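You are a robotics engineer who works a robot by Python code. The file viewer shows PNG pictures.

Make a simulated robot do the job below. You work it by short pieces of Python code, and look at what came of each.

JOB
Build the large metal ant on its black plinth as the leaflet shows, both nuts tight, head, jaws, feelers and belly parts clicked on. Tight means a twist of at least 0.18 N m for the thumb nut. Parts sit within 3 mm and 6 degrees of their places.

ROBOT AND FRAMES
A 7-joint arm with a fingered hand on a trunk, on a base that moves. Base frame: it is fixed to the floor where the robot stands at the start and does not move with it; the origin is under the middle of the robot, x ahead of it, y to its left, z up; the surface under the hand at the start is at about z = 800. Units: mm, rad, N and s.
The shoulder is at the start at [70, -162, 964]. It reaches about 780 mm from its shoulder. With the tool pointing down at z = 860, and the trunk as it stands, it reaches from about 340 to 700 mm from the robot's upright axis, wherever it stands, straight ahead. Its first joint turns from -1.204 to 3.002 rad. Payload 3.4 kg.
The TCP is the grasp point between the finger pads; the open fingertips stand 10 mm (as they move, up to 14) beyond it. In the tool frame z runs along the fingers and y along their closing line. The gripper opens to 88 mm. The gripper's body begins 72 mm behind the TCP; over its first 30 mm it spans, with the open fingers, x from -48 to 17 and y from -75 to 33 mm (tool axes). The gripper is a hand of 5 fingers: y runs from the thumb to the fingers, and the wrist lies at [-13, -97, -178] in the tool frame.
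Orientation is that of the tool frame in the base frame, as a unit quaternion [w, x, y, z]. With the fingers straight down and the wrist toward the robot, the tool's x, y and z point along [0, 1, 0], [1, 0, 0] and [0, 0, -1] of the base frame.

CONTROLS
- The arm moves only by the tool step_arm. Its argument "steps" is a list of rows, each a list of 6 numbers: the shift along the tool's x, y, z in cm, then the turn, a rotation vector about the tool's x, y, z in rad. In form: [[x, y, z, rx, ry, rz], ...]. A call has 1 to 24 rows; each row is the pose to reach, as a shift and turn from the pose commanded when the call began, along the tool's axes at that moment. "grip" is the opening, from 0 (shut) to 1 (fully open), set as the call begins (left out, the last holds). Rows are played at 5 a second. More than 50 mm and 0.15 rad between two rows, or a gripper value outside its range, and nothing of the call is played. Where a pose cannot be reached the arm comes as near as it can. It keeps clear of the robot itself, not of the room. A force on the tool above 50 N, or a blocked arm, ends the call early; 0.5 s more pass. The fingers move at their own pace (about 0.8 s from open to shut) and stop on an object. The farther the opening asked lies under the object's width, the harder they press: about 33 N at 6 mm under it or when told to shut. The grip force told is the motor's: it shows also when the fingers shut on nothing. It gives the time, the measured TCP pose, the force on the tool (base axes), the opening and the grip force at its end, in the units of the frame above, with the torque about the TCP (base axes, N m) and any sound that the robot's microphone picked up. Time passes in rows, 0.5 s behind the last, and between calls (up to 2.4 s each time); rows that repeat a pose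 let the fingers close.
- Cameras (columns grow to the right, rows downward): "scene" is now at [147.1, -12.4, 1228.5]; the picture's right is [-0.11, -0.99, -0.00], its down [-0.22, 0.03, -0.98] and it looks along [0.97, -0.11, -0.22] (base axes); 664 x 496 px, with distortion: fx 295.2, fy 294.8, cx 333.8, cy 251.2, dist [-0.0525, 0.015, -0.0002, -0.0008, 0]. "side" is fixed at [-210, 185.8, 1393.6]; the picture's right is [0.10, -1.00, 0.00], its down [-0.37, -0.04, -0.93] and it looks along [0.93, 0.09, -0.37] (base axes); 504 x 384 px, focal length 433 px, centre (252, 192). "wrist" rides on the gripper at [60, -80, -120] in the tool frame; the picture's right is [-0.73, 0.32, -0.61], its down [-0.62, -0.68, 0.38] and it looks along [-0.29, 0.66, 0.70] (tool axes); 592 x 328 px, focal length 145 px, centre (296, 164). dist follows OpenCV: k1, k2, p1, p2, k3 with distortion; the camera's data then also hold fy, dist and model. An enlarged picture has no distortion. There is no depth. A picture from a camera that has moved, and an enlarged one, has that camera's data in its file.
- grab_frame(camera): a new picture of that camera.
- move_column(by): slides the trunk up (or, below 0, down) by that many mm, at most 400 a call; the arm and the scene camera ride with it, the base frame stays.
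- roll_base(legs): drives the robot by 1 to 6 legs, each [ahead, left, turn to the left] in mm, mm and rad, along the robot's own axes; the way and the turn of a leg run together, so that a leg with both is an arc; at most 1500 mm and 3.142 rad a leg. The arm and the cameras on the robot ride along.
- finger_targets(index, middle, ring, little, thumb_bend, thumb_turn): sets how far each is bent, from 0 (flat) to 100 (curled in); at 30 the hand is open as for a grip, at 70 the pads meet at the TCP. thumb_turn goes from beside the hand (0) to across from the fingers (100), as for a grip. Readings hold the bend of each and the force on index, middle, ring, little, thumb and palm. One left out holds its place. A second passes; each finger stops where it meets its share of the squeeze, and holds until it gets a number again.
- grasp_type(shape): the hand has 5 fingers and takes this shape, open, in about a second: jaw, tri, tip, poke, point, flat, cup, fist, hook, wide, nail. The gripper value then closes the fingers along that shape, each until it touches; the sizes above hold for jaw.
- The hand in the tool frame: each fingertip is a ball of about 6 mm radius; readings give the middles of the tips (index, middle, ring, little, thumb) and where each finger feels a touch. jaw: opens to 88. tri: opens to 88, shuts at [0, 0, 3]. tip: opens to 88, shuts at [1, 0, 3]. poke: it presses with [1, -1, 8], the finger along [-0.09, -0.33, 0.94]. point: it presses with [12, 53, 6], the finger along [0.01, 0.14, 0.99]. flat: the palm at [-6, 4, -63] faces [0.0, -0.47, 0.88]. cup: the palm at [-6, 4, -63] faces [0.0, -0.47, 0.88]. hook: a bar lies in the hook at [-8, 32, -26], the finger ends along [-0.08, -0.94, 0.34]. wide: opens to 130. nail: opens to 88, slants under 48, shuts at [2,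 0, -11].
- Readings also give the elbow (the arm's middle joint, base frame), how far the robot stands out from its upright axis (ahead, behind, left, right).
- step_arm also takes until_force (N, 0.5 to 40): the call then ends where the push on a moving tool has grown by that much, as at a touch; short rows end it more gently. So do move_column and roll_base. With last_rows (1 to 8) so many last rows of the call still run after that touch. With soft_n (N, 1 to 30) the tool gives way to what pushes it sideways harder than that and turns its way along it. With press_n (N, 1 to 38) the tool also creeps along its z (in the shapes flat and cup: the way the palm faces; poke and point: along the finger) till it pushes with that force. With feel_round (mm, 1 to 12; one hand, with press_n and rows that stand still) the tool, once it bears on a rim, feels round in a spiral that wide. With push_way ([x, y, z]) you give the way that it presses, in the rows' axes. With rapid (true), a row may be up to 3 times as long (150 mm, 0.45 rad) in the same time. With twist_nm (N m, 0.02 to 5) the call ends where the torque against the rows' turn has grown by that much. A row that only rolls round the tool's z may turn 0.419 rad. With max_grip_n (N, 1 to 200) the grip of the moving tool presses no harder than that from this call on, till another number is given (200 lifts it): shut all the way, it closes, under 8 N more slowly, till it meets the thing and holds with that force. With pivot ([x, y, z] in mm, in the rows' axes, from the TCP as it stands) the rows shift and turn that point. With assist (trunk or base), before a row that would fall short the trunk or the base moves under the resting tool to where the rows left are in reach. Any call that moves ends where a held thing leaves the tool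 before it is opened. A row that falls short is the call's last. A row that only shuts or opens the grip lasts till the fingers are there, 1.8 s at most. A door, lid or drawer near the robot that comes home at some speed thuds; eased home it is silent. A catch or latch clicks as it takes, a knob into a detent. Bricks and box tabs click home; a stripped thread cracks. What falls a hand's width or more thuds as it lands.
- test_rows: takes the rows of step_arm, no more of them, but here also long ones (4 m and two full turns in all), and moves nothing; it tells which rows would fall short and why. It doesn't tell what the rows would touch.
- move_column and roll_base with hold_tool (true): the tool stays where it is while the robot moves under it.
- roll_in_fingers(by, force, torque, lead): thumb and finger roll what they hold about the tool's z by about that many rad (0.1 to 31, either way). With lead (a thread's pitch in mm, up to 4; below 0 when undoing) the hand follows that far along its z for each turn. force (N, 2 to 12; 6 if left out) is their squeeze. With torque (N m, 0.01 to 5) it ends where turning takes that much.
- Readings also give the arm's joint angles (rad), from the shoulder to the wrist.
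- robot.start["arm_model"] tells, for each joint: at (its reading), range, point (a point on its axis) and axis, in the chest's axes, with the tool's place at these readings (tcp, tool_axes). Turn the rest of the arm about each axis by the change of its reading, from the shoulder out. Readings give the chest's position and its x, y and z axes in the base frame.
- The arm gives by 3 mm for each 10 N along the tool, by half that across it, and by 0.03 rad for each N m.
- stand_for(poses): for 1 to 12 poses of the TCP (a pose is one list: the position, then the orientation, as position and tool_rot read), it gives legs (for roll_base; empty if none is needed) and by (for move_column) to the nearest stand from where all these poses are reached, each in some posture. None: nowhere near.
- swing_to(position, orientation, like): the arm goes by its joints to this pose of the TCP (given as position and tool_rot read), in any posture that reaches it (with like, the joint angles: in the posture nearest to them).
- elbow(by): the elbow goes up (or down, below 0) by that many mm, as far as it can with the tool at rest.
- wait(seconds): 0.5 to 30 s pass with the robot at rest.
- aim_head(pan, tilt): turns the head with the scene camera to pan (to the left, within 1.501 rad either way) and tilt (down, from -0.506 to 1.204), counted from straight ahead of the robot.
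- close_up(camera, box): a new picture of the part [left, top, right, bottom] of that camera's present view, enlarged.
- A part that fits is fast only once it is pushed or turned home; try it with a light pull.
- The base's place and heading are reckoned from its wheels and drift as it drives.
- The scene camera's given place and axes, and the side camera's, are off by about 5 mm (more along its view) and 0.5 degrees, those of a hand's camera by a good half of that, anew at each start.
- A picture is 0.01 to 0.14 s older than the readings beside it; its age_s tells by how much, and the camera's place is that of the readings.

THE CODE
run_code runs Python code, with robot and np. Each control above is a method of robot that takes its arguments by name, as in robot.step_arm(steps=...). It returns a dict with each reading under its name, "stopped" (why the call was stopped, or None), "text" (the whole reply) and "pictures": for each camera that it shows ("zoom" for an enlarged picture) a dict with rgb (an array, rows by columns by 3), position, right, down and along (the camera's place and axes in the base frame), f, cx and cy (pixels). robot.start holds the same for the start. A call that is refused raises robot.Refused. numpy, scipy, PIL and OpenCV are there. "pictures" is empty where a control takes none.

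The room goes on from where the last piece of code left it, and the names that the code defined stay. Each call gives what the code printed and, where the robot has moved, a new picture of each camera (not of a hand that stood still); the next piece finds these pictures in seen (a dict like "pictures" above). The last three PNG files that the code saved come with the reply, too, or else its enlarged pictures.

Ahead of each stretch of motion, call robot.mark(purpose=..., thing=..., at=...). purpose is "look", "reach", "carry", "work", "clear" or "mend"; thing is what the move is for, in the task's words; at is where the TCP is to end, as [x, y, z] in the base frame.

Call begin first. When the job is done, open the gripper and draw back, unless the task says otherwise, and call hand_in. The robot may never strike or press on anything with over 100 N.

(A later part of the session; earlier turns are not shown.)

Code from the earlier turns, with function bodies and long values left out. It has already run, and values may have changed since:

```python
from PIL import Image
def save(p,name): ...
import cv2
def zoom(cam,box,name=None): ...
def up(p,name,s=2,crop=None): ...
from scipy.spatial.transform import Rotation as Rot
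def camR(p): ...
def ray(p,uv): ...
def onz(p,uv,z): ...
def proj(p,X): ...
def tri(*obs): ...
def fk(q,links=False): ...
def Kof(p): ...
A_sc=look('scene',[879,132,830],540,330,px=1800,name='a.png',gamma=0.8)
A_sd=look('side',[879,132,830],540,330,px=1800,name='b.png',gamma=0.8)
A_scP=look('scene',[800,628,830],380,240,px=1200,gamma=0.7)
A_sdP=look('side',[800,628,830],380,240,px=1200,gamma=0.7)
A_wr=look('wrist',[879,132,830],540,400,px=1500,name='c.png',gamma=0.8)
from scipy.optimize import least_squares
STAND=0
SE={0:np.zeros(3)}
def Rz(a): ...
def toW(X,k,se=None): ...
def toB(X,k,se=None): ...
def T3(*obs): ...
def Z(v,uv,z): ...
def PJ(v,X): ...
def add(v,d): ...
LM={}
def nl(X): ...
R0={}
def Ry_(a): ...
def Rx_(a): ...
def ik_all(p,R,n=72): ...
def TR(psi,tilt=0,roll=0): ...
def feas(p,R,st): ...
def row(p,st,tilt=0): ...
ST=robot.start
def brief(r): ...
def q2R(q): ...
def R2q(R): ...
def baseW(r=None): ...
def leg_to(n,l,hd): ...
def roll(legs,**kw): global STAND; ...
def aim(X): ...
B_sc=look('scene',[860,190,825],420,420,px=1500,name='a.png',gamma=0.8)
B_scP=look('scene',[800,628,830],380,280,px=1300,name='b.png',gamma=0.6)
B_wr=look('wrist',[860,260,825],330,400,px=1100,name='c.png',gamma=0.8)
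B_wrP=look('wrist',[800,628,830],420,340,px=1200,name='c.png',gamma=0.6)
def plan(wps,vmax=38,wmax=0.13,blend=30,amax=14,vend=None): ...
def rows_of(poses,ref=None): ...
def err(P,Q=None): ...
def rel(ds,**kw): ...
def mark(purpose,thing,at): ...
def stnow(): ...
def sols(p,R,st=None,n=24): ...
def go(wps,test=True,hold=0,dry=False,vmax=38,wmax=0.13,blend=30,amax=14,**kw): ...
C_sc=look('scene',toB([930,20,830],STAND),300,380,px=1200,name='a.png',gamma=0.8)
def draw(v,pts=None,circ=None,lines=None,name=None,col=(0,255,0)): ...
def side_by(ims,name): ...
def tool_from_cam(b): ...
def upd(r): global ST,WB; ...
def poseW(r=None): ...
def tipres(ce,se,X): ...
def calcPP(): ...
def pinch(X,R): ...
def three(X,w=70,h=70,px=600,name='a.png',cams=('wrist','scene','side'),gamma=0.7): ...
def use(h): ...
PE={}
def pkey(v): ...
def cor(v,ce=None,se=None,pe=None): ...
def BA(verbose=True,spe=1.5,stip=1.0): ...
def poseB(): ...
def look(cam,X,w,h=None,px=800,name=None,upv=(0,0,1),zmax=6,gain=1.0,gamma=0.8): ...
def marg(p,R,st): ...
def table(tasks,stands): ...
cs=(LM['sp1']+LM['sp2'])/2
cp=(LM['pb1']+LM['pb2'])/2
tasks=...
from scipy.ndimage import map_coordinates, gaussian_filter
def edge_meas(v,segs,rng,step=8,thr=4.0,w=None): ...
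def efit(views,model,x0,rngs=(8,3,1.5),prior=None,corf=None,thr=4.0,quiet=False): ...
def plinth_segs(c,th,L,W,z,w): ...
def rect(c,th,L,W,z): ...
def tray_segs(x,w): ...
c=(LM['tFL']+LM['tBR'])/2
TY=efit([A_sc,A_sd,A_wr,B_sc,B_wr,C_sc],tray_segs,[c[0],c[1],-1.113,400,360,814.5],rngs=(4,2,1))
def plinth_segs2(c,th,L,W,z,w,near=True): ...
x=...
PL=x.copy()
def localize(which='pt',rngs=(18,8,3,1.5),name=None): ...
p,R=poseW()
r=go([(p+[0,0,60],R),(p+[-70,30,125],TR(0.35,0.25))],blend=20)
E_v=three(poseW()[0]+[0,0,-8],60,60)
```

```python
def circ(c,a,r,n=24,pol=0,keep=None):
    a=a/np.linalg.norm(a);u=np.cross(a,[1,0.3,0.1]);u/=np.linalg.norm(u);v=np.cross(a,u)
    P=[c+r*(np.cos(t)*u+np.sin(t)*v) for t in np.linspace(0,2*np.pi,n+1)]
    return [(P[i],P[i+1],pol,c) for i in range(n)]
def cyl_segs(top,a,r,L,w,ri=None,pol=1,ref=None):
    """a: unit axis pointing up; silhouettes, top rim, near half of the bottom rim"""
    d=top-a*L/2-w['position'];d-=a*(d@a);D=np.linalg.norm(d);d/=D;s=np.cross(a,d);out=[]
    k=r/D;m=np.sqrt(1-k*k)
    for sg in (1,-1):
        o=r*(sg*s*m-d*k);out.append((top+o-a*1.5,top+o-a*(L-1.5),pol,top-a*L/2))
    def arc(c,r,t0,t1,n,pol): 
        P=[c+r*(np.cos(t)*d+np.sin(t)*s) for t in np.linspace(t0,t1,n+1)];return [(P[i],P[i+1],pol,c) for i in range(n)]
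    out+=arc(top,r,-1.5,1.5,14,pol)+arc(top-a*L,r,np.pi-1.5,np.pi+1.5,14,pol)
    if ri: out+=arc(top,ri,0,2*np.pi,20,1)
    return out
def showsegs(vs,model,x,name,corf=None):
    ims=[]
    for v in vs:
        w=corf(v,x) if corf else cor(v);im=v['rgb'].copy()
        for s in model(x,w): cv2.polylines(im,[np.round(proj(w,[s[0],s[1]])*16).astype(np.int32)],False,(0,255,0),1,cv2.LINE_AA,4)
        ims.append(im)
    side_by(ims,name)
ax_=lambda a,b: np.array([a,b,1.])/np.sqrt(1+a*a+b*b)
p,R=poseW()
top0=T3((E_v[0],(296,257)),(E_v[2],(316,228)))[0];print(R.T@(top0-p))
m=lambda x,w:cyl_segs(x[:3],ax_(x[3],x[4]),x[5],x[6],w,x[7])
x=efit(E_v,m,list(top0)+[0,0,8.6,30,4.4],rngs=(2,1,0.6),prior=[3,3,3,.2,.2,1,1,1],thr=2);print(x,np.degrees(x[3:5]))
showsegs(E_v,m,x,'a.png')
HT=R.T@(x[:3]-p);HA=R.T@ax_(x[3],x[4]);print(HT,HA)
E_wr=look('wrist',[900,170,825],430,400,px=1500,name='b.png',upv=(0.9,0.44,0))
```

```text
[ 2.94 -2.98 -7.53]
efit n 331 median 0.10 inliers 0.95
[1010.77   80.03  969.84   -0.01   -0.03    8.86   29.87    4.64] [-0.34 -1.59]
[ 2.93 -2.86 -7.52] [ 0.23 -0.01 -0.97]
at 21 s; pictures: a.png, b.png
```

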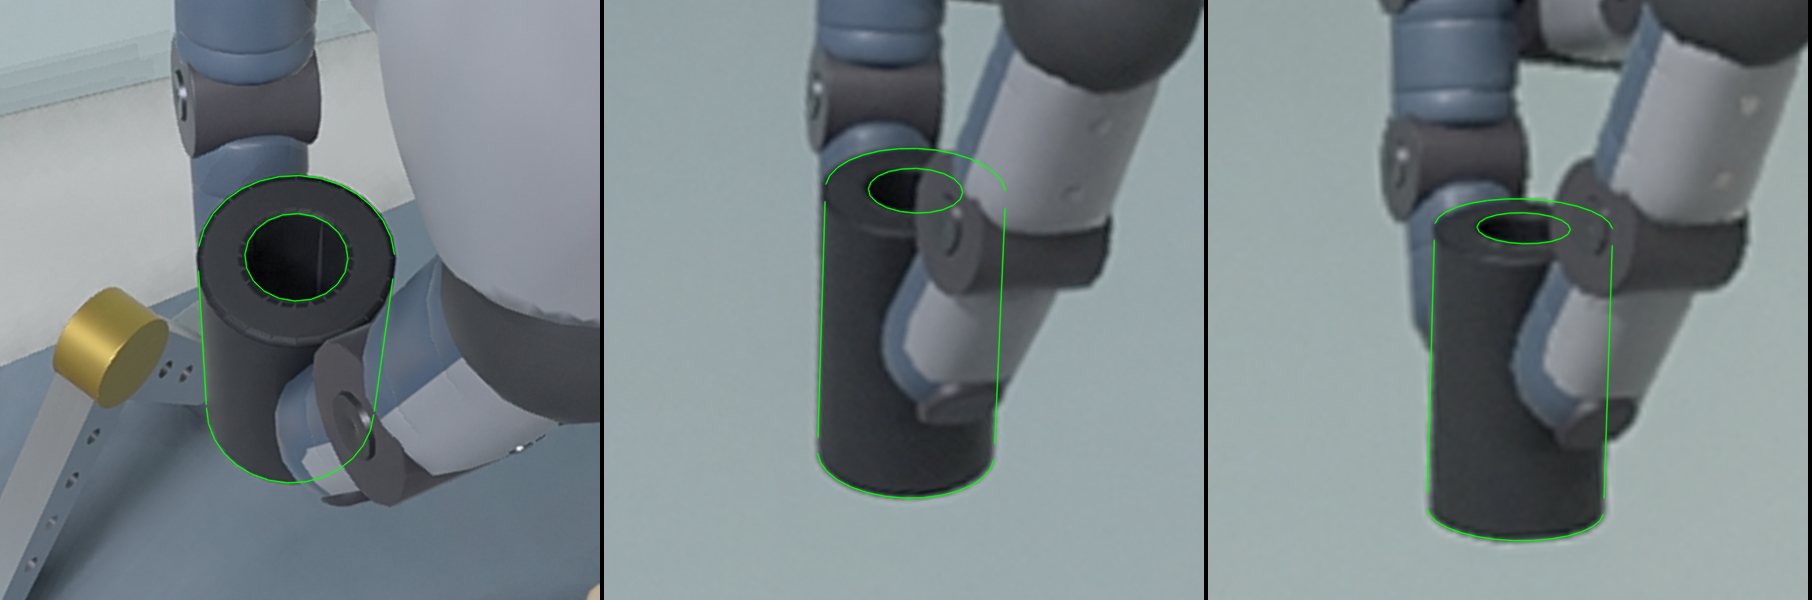

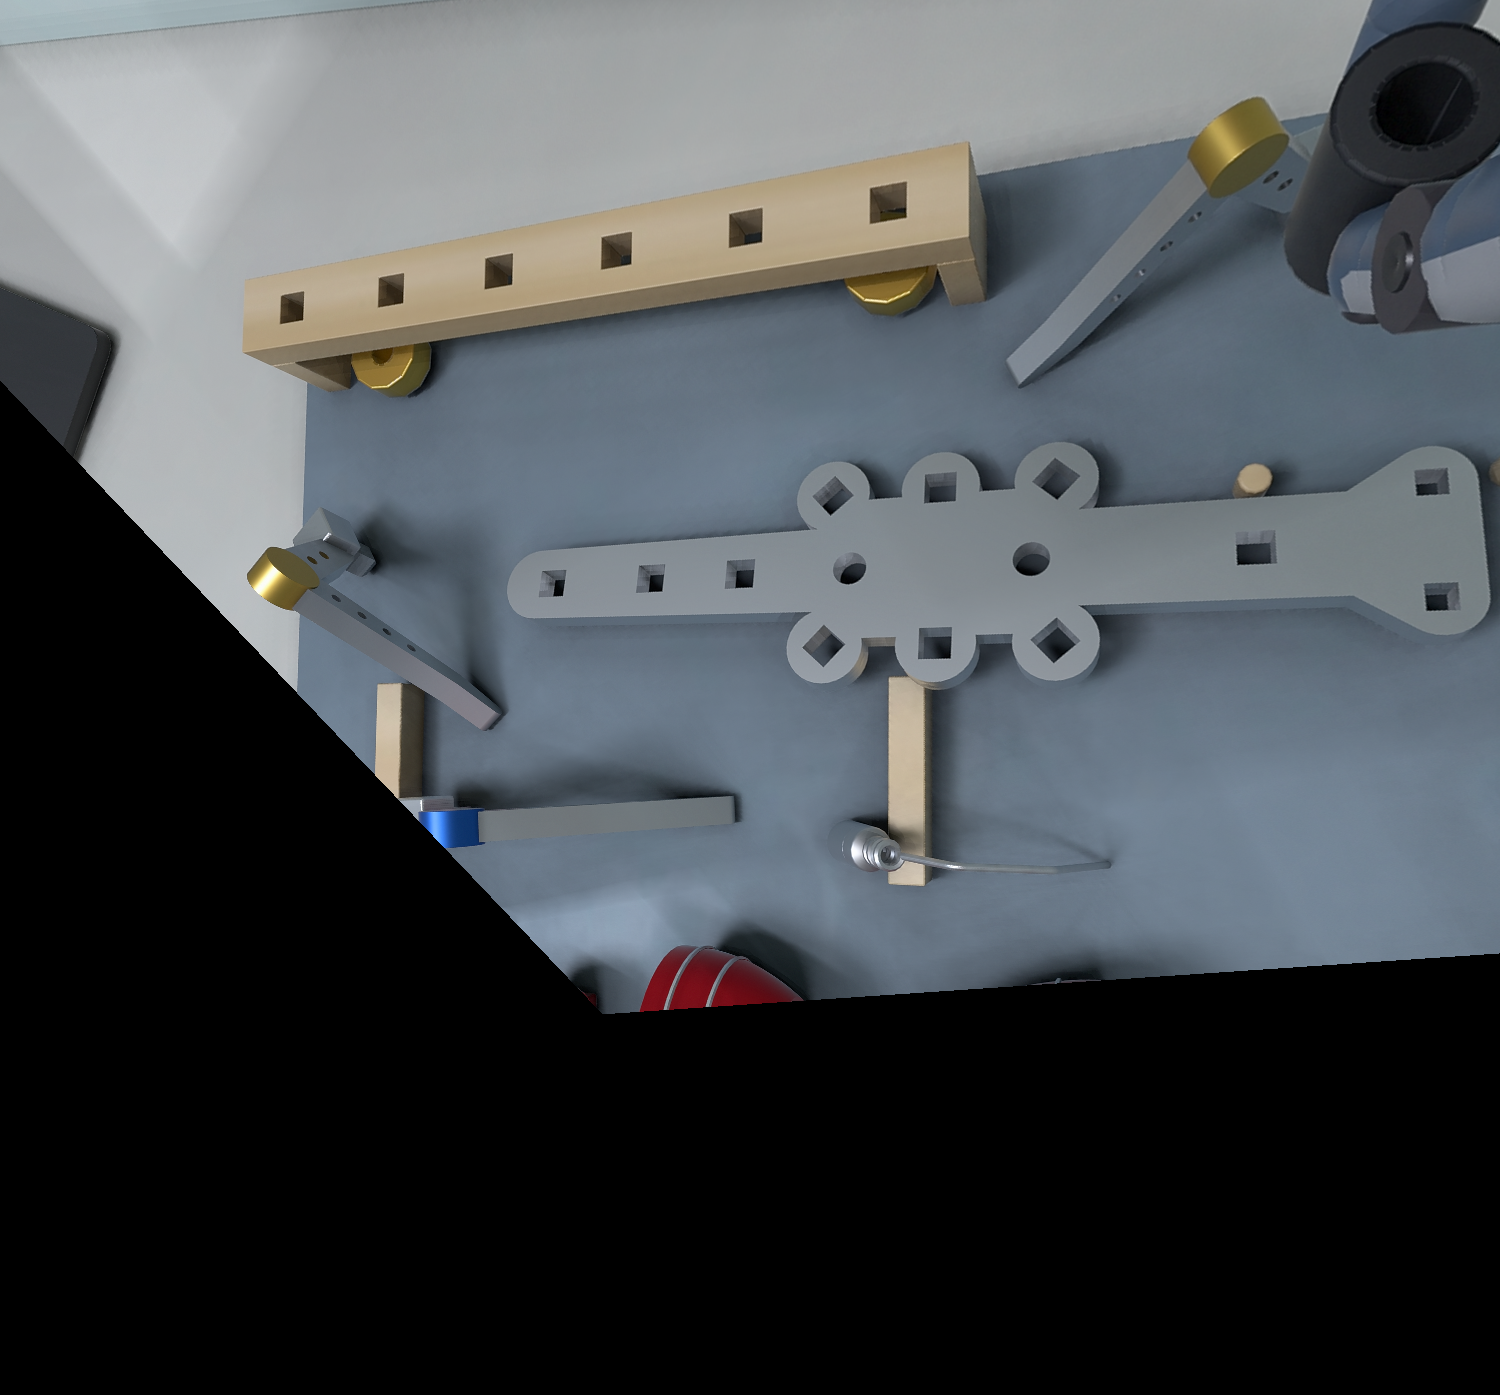

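```python
add(E_wr,dict(r1=(292,308),r2=(391,290),r3=(499,271),r4=(617,250),r5=(745,228),r6=(888,203),hb1=(553,584),hb2=(651,579),hb3=(740,574),sp1=(849,568),sp2=(1031,559),hH=(1256,548),hJL=(1431,482),hJR=(1441,597),hLR=(833,495),hLM=(940,487),hLF=(1057,478),hRR=(823,646),hRM=(935,643),hRF=(1057,640),pin1=(1254,479)))
lg=leg_to(245,230,1.03);print(lg)
roll([lg]);aim([830,480,830])
vs=localize('pt',name='a.png')
```

```text
[257.1699238503233, 252.86798543873113, -0.14061194452374637]
stopped: None | time_s=24.3 position=[925.5, 310.0, 960.2] force=[0.0, -0.4, -0.6] ft_torque=[-0.01, 0.0, 0.02] gripper_width=10.7 finger_force=12.1 finger forces=[11.6, 0.0, 0.0, 0.0, 11.7, 0.1] joint angles=[2.1, 1.653, -1.857, 1.286, 1.374, -1.107, 0.534] elbow=[614.1, 108.3, 1075.8]
   > touch: [[1.5, 6.3, 3.2], -, -, -, [1.8, -11.4, 2.7]]
stand 2 [244.85 233.84   0.  ] 1.0306119445237465
efit n 270 median 0.04 inliers 0.96
stand 2 change [ 0.02 -0.32] 0.0673642973953504 base [244.56 232.86   0.  ] 1.031787673311588
at 25 s; pictures: scene, wrist, side, a.png
```

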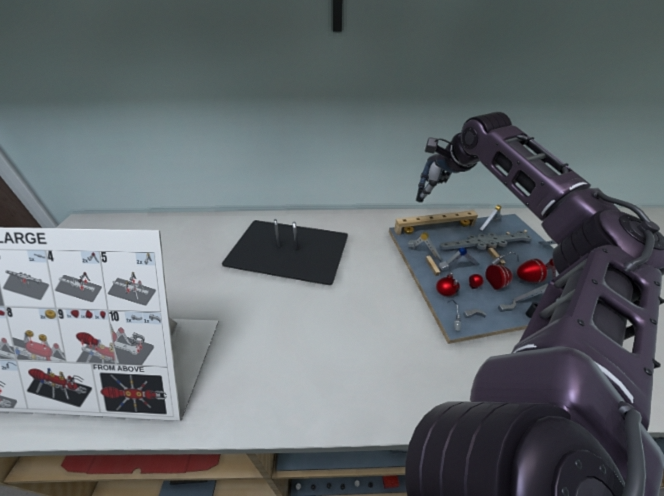

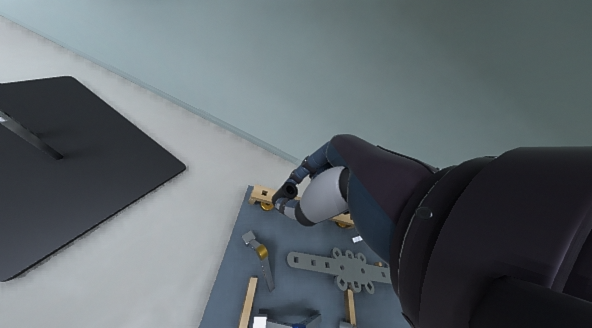

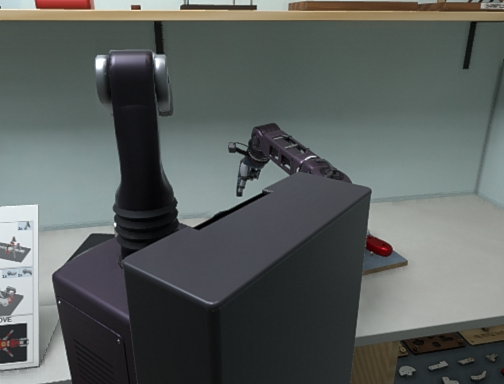

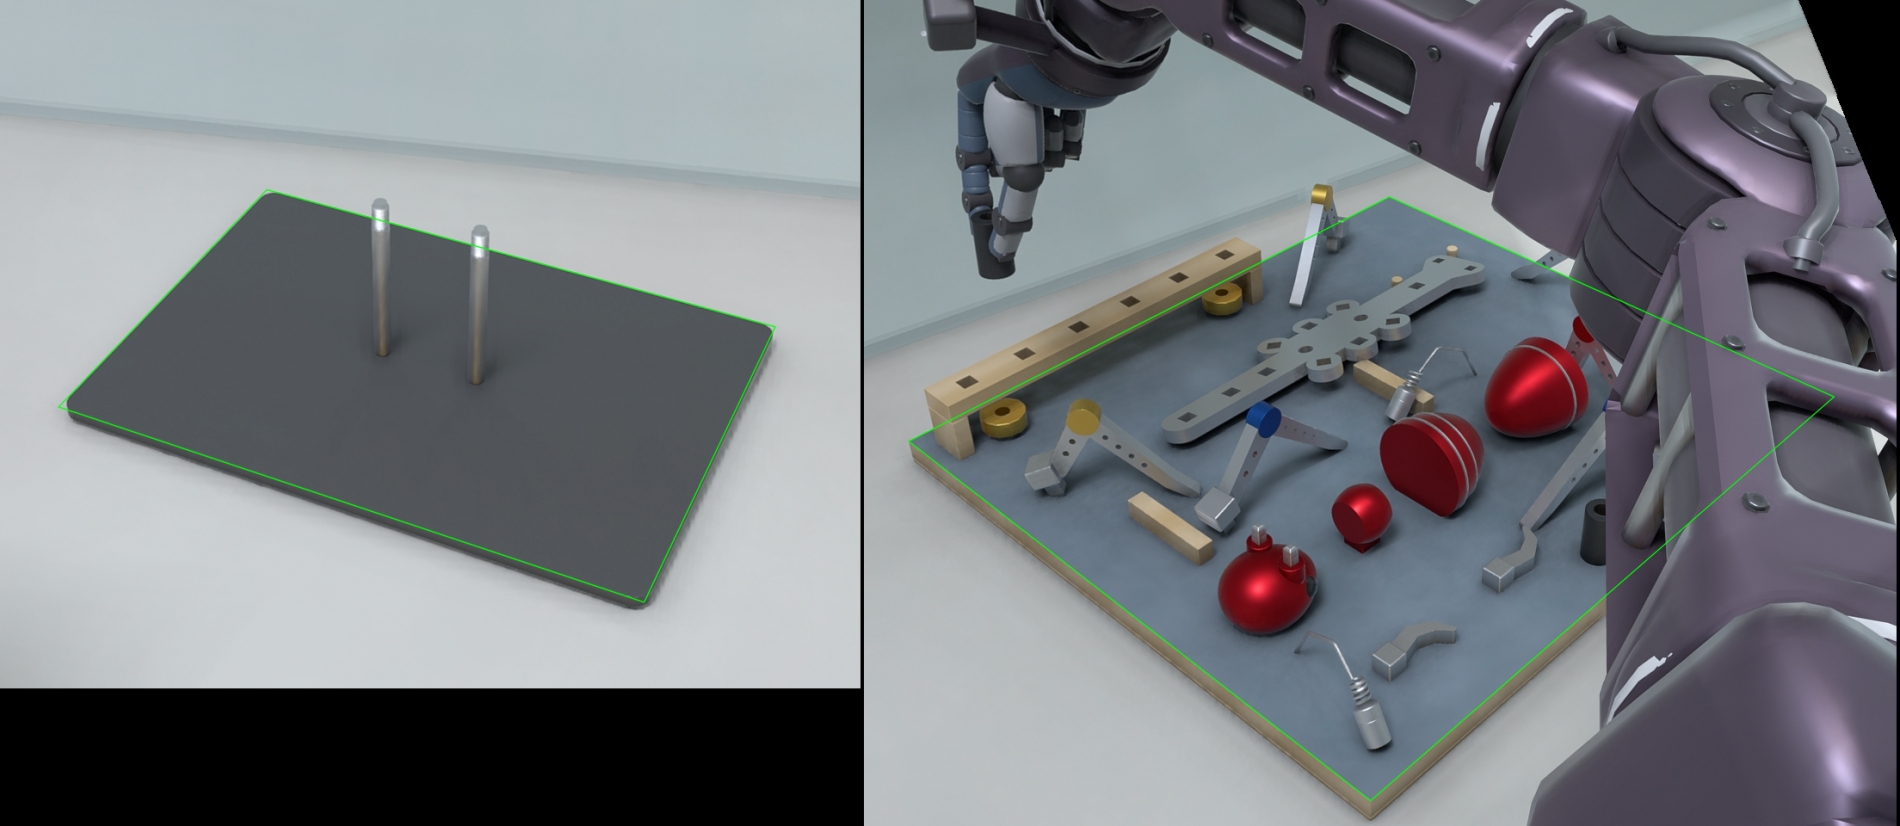

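```python
F_scP,F_scT=vs
b=robot.grab_frame(camera='scene')['pictures']['scene']
o,d=ray(b,(75,340));Xl=toW(o+d*420,STAND)
LF=look('scene',Xl,330,280,px=1900,name='a.png',gamma=1.0,gain=1.1)
```

```text
at 25 s; pictures: a.png
```

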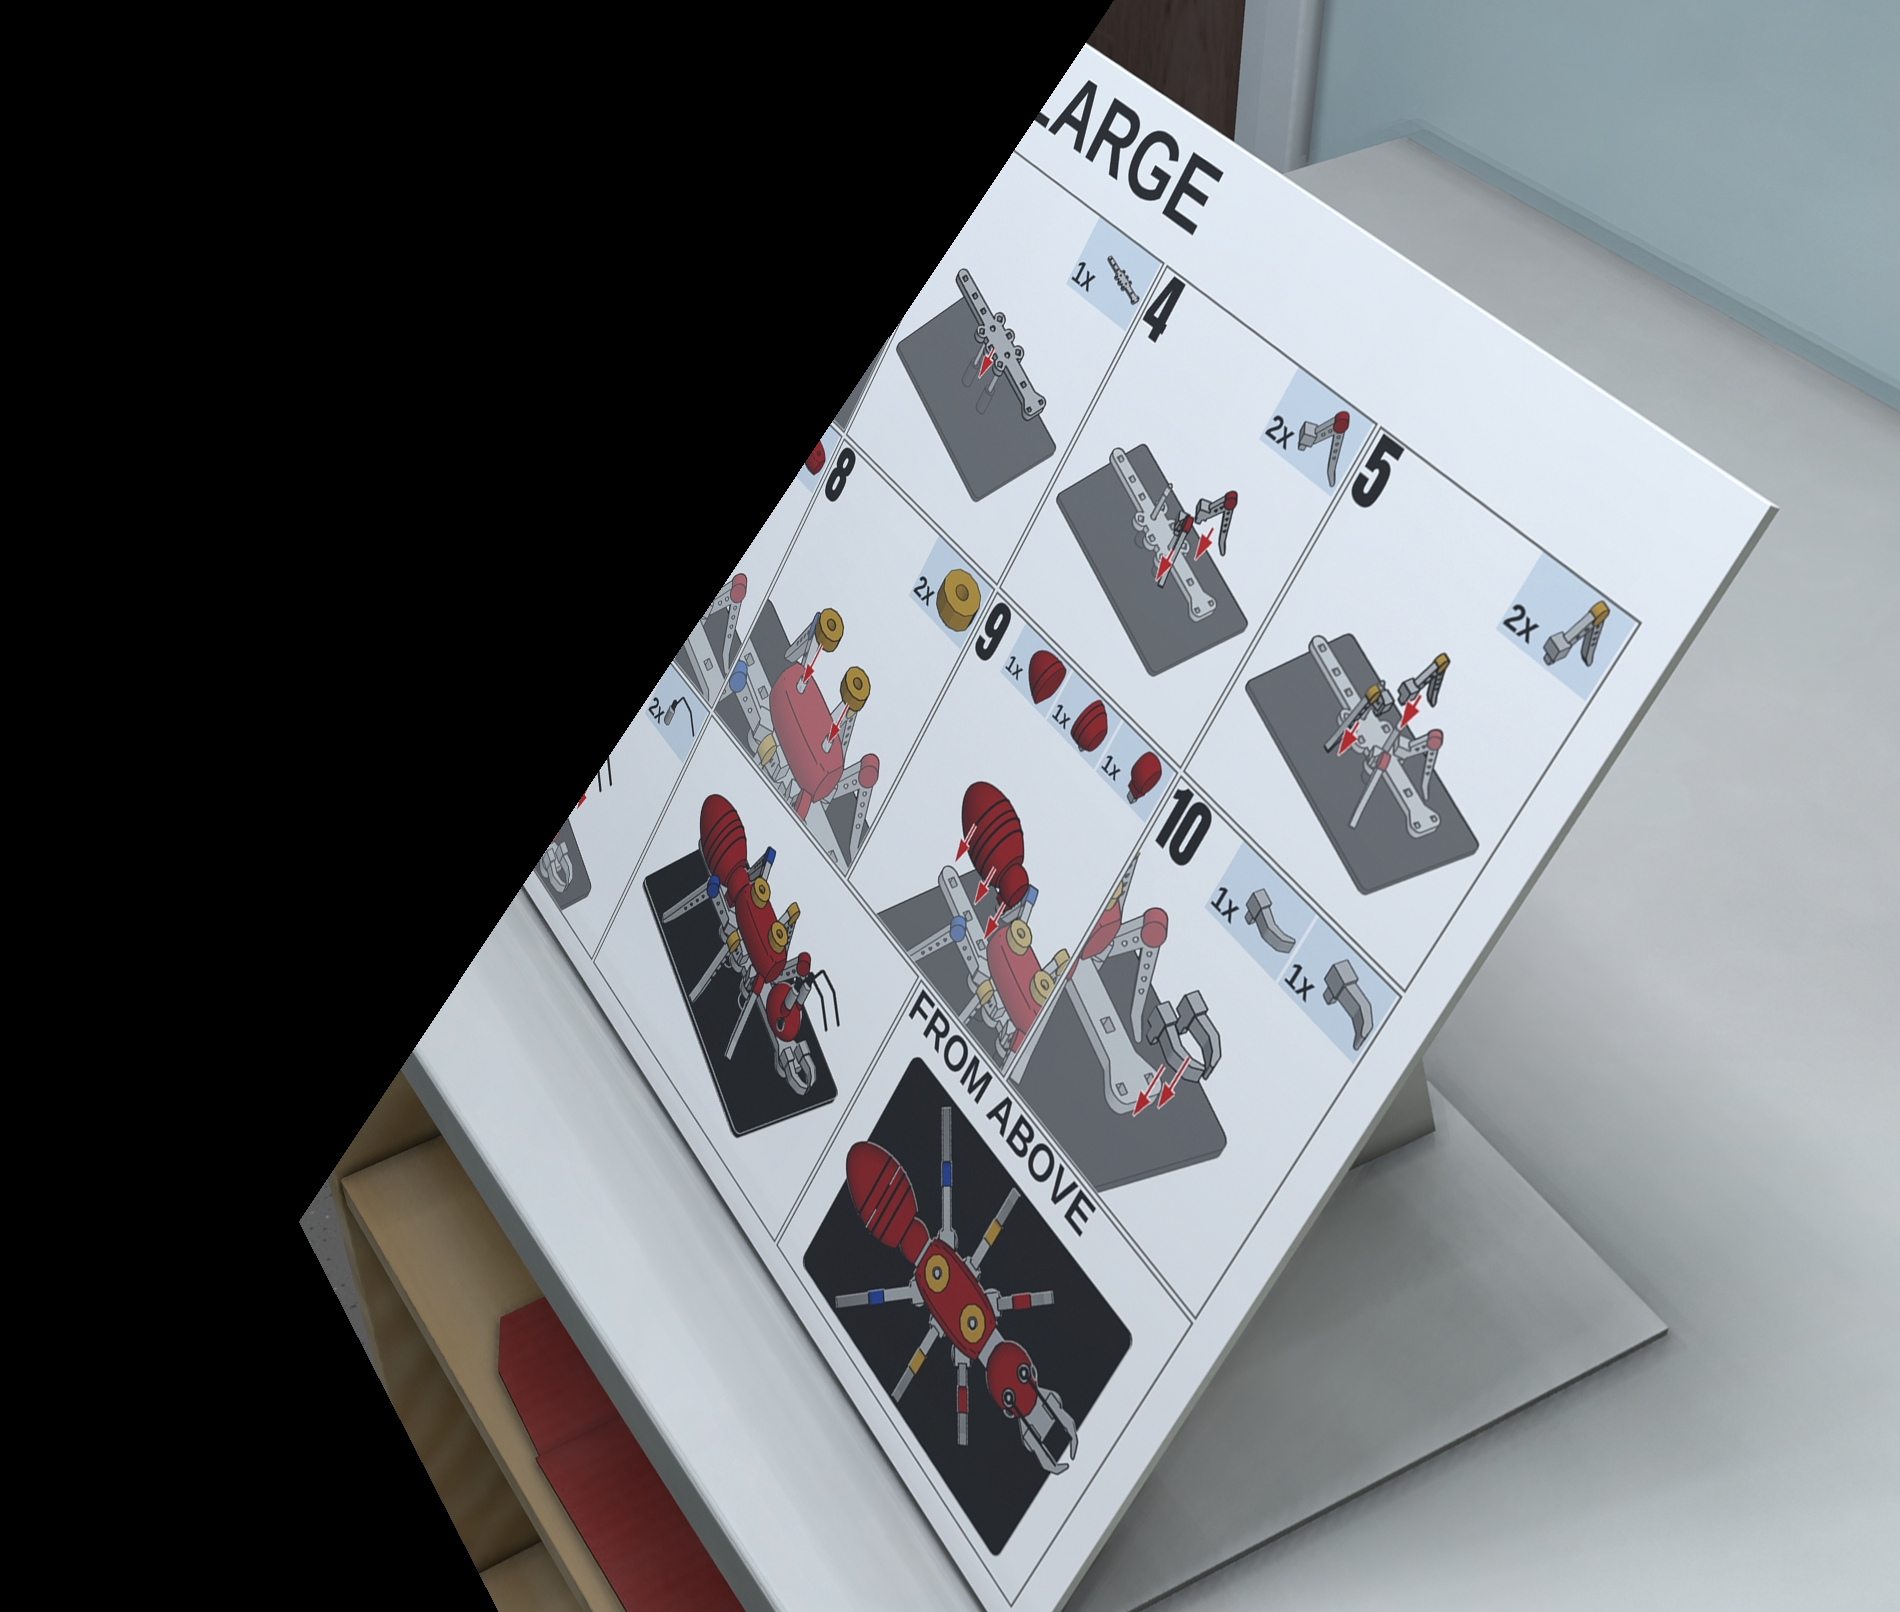

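```python
src=np.float32([(919,1054),(1135,1337),(996,1560),(801,1263)]);s=4.5
dst=np.float32([(170-140,110-97.2),(170+140,110-97.2),(170+140,110+97.2),(170-140,110+97.2)])*s
Hh=cv2.getPerspectiveTransform(src,dst)
im=cv2.warpPerspective(LF['rgb'],Hh,(int(340*s),int(220*s)),flags=cv2.INTER_CUBIC);Image.fromarray(im).save('a.png')
H2=np.array([[.55,0,1000],[0,.55,1080],[0,0,1]])@Hh
im=cv2.warpPerspective(LF['rgb'],H2,(1900,1100),flags=cv2.INTER_CUBIC);Image.fromarray(im[250:]).save('b.png')
```

```text
at 25 s; pictures: a.png, b.png
```

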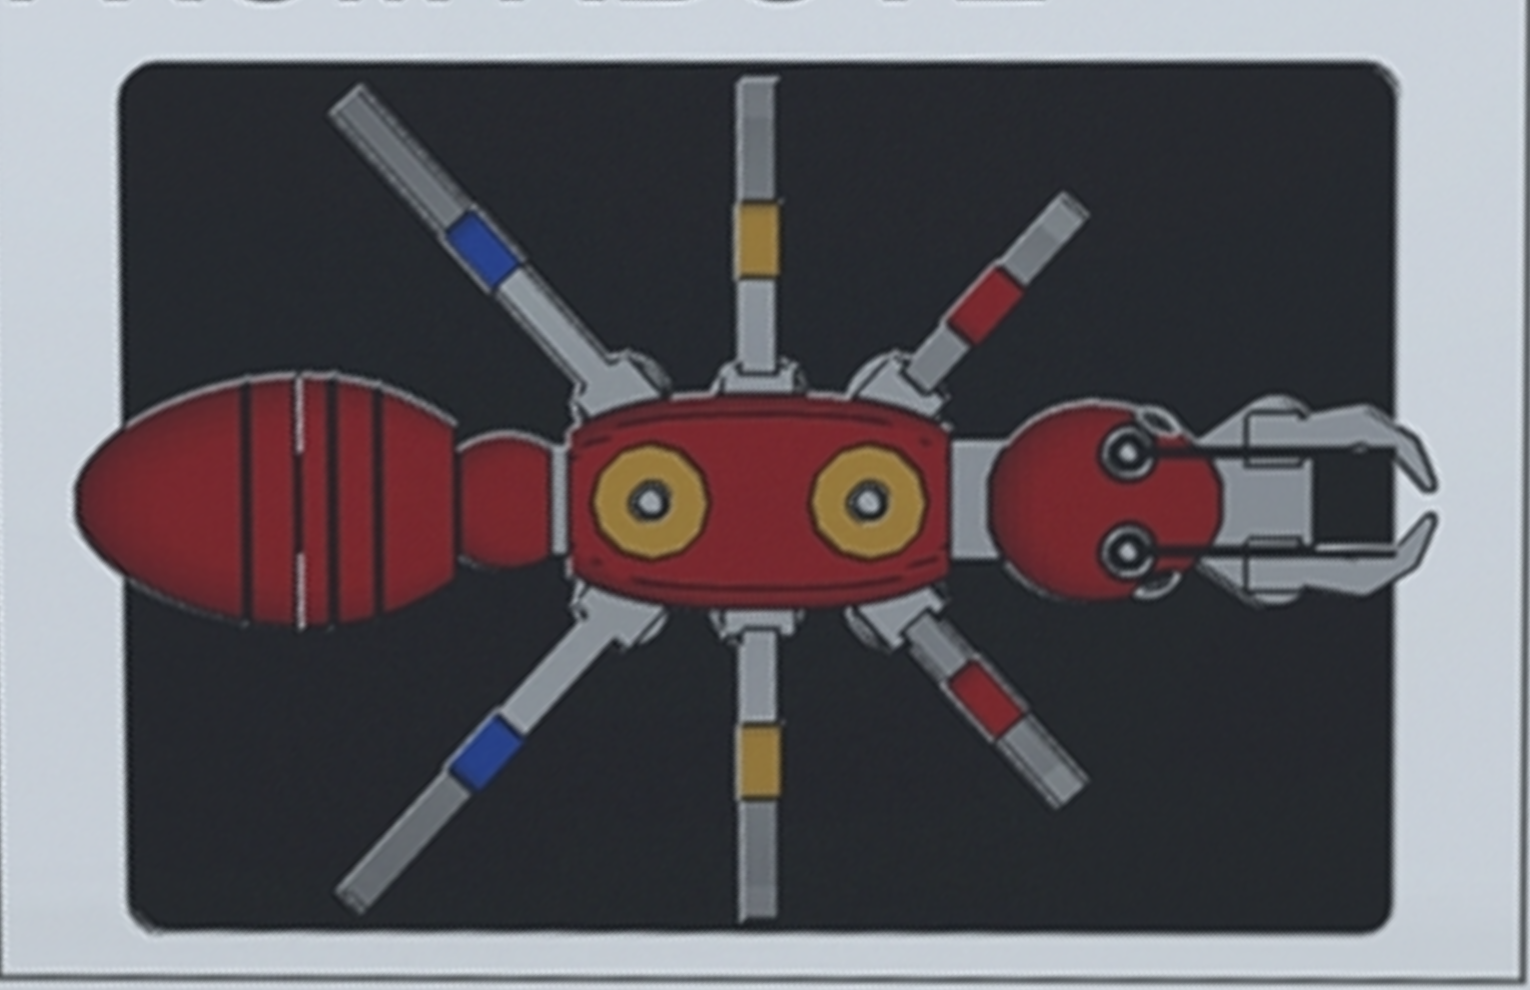

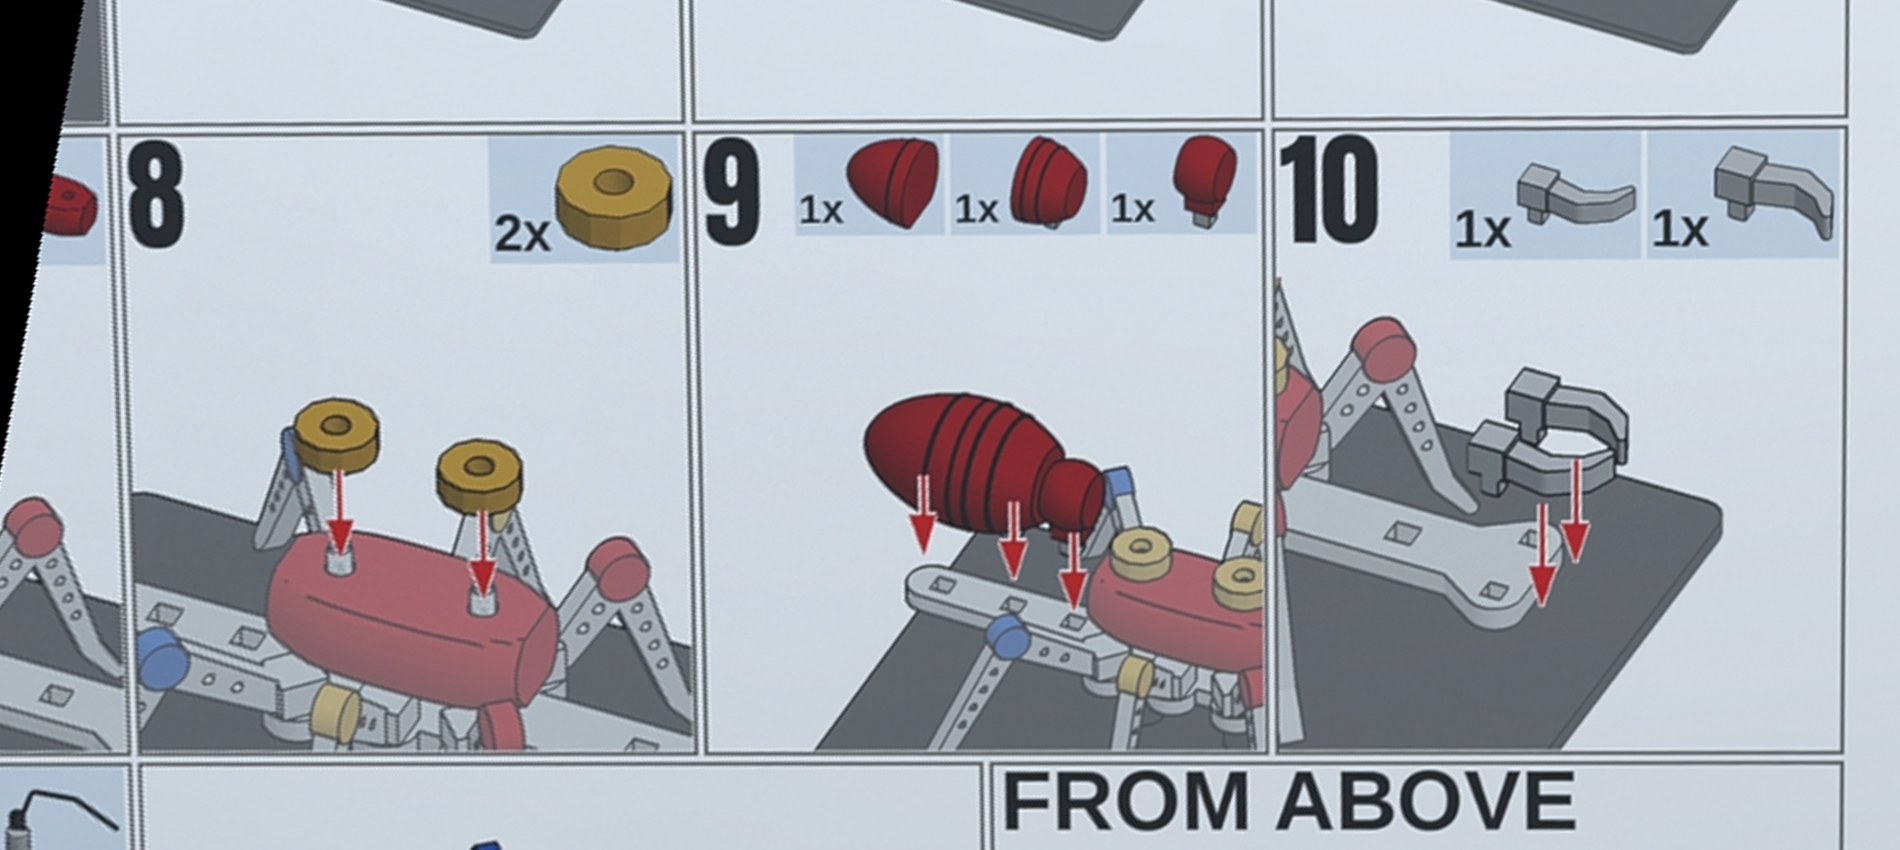

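```python
def upright(Rn,ha):
    a=Rn@ha;ax=np.cross(a,[0,0,1]);s=np.linalg.norm(ax)
    return Rot.from_rotvec(ax/max(s,1e-9)*np.arcsin(s)).as_matrix()@Rn
Rp=upright(TR(0.75,0.25),HA);P1=LM['pt1'].copy()
tgt=P1+[0,0,30+7]-Rp@HT
r=go([(tgt+[0,-30,25],Rp),(tgt,Rp)],blend=15)
G_v=three(P1+[0,0,12],70,90,px=650,cams=('wrist','scene'));print(r['fingertips'])
```

```text
stopped: None | time_s=28.7 position=[828.6, 642.1, 922.2] force=[0.6, -0.8, -0.3] ft_torque=[0.0, 0.02, 0.0] gripper_width=10.8 finger_force=12.0 finger forces=[11.4, 0.0, 0.1, 0.0, 11.2, 0.0] joint angles=[1.787, 0.939, -1.922, 1.105, 1.655, -0.813, 0.543] elbow=[655.3, 315.7, 1114.1]
   > touch: [[1.4, 5.9, 2.9], -, -, -, [-0.1, -9.5, 1.7]]
   > joints allow a turn about the tool's z of: [1.222, -0.698]
   at [810.2  655.69 922.74] off [ 2.19 -1.01  0.33] deg [-0.06 -0.08 -0.22]
[[1.5, 8.6, 3.4], [-7.6, -1.2, -49.1], [-21.3, -3.2, -54.9], [-31.0, -4.3, -59.2], [-0.1, -13.3, 2.1]]
at 29 s; pictures: scene, wrist, side, a.png
```

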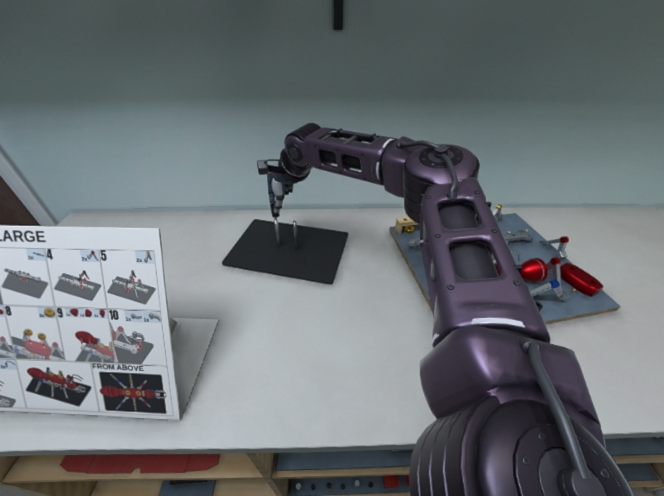

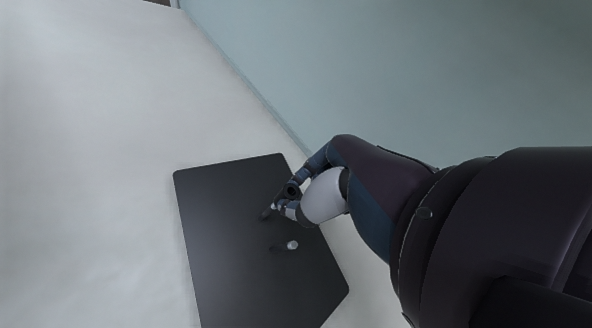

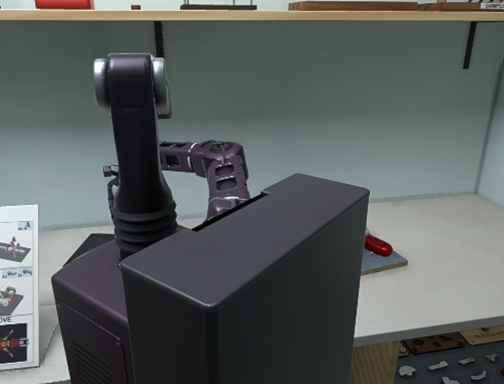

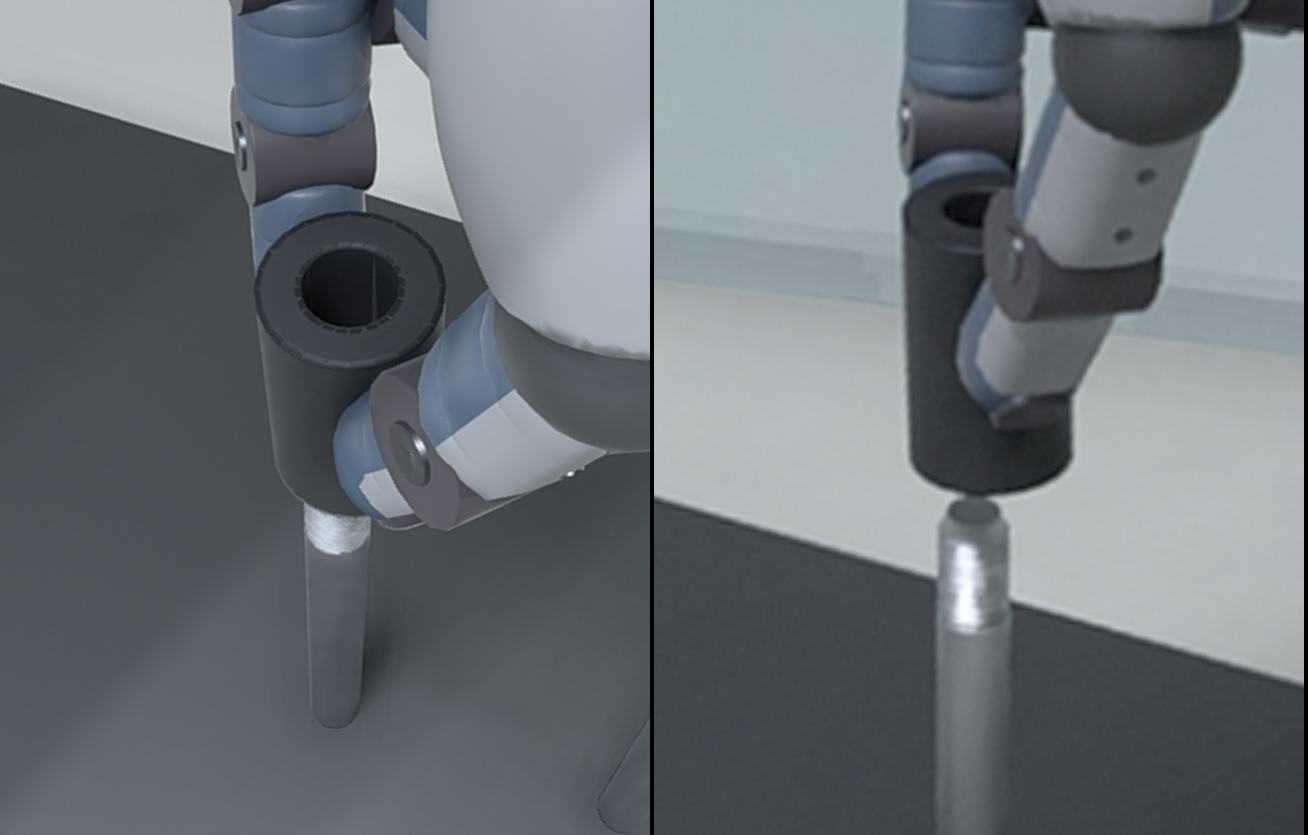

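```python
G_wrP=look('wrist',[PL[0],PL[1],830],380,380,px=1400,gamma=0.6)
def post_segs(c,z0,z1,w,r=4.0,pol=0):
    c=np.array([c[0],c[1],0.]);d=c-w['position'];d[2]=0;D=np.linalg.norm(d);d/=D;s=np.cross([0,0,1],d);k=r/D
    return [(c+r*(sg*s*np.sqrt(1-k*k)-d*k)+[0,0,z0],c+r*(sg*s*np.sqrt(1-k*k)-d*k)+[0,0,z1],pol,c+[0,0,(z0+z1)/2]) for sg in (1,-1)]
def posts(pl): u=Rz(pl[2])@[24,0,0];c=np.array([pl[0],pl[1],pl[5]]);return c-u,c+u
def pl_model(pl,w,near=True,z0=3,z1=68):
    a,b=posts(pl);return plinth_segs2(pl[:2],pl[2],pl[3],pl[4],pl[5],w,near)+post_segs(a,pl[5]+z0,pl[5]+z1,w)+post_segs(b,pl[5]+z0,pl[5]+z1,w)
def wfix(vs,model,rngs=(4,2,1),prior=(2,2,2),thr=2,name=None):
    k=pkey(vs[0]);p0=poseB()[0]-np.array(ST['position']) if k==tuple(np.round(ST['position'],0))+(STAND,) else PE.get(k,np.zeros(3))
    cf=lambda v,x:cor(v,None,None,{k:x})
    x=efit(vs,lambda x,w:model(w),p0,rngs=rngs,prior=prior,corf=cf,thr=thr);PE[k]=x;print('hand pose fix',x,'(was',p0,')')
    if name: showsegs(vs,lambda x,w:model(w),x,name)
wfix([G_wrP],lambda w:pl_model(PL,w),name='a.png')
print(posts(PL),LM['pt1'],LM['pt2'])
p,R=poseW();t0=p+R@HT;a0=R@HA
m=lambda x,w:cyl_segs(x[:3],ax_(x[3],x[4]),8.9,30,w,4.64)+post_segs(x[5:7],PL[5]+30,PL[5]+68,w)
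x=efit(G_v,m,list(t0)+[a0[0],a0[1]]+list(posts(PL)[0][:2]),rngs=(2,1,0.6),prior=[3,3,3,.2,.2,.5,.5],thr=2);print(x,np.degrees(x[3:5]))
showsegs(G_v,m,x,'b.png');print('bottom',x[:3]-30*ax_(x[3],x[4]),'in hand',R.T@(x[:3]-p),R.T@ax_(x[3],x[4]))
print('post top',T3((G_v[1],(973-654,512)),(B_scP,(690,242)),(A_scP,(542,168)),(A_sdP,(526,193))))
```

```text
efit n 246 median 0.08 inliers 0.94
hand pose fix [ 0.49  0.04 -1.31] (was [ 0.74 -0.56  0.54] )
(array([805.8 , 656.69, 807.35]), array([808.1 , 608.74, 807.35])) [805.19 655.66 893.44] [807.2  607.52 893.6 ]
efit n 278 median 0.12 inliers 0.97
[808.28 656.23 930.25   0.03   0.06 808.63 657.54] [1.81 3.19]
bottom [807.33 654.57 900.31] in hand [ 3.16 -1.37 -8.86] [ 0.24  0.05 -0.97]
post top (array([805.23, 655.66, 893.46]), [0.12, 0.17, 0.16, 0.1])
at 29 s; pictures: a.png, b.png
```

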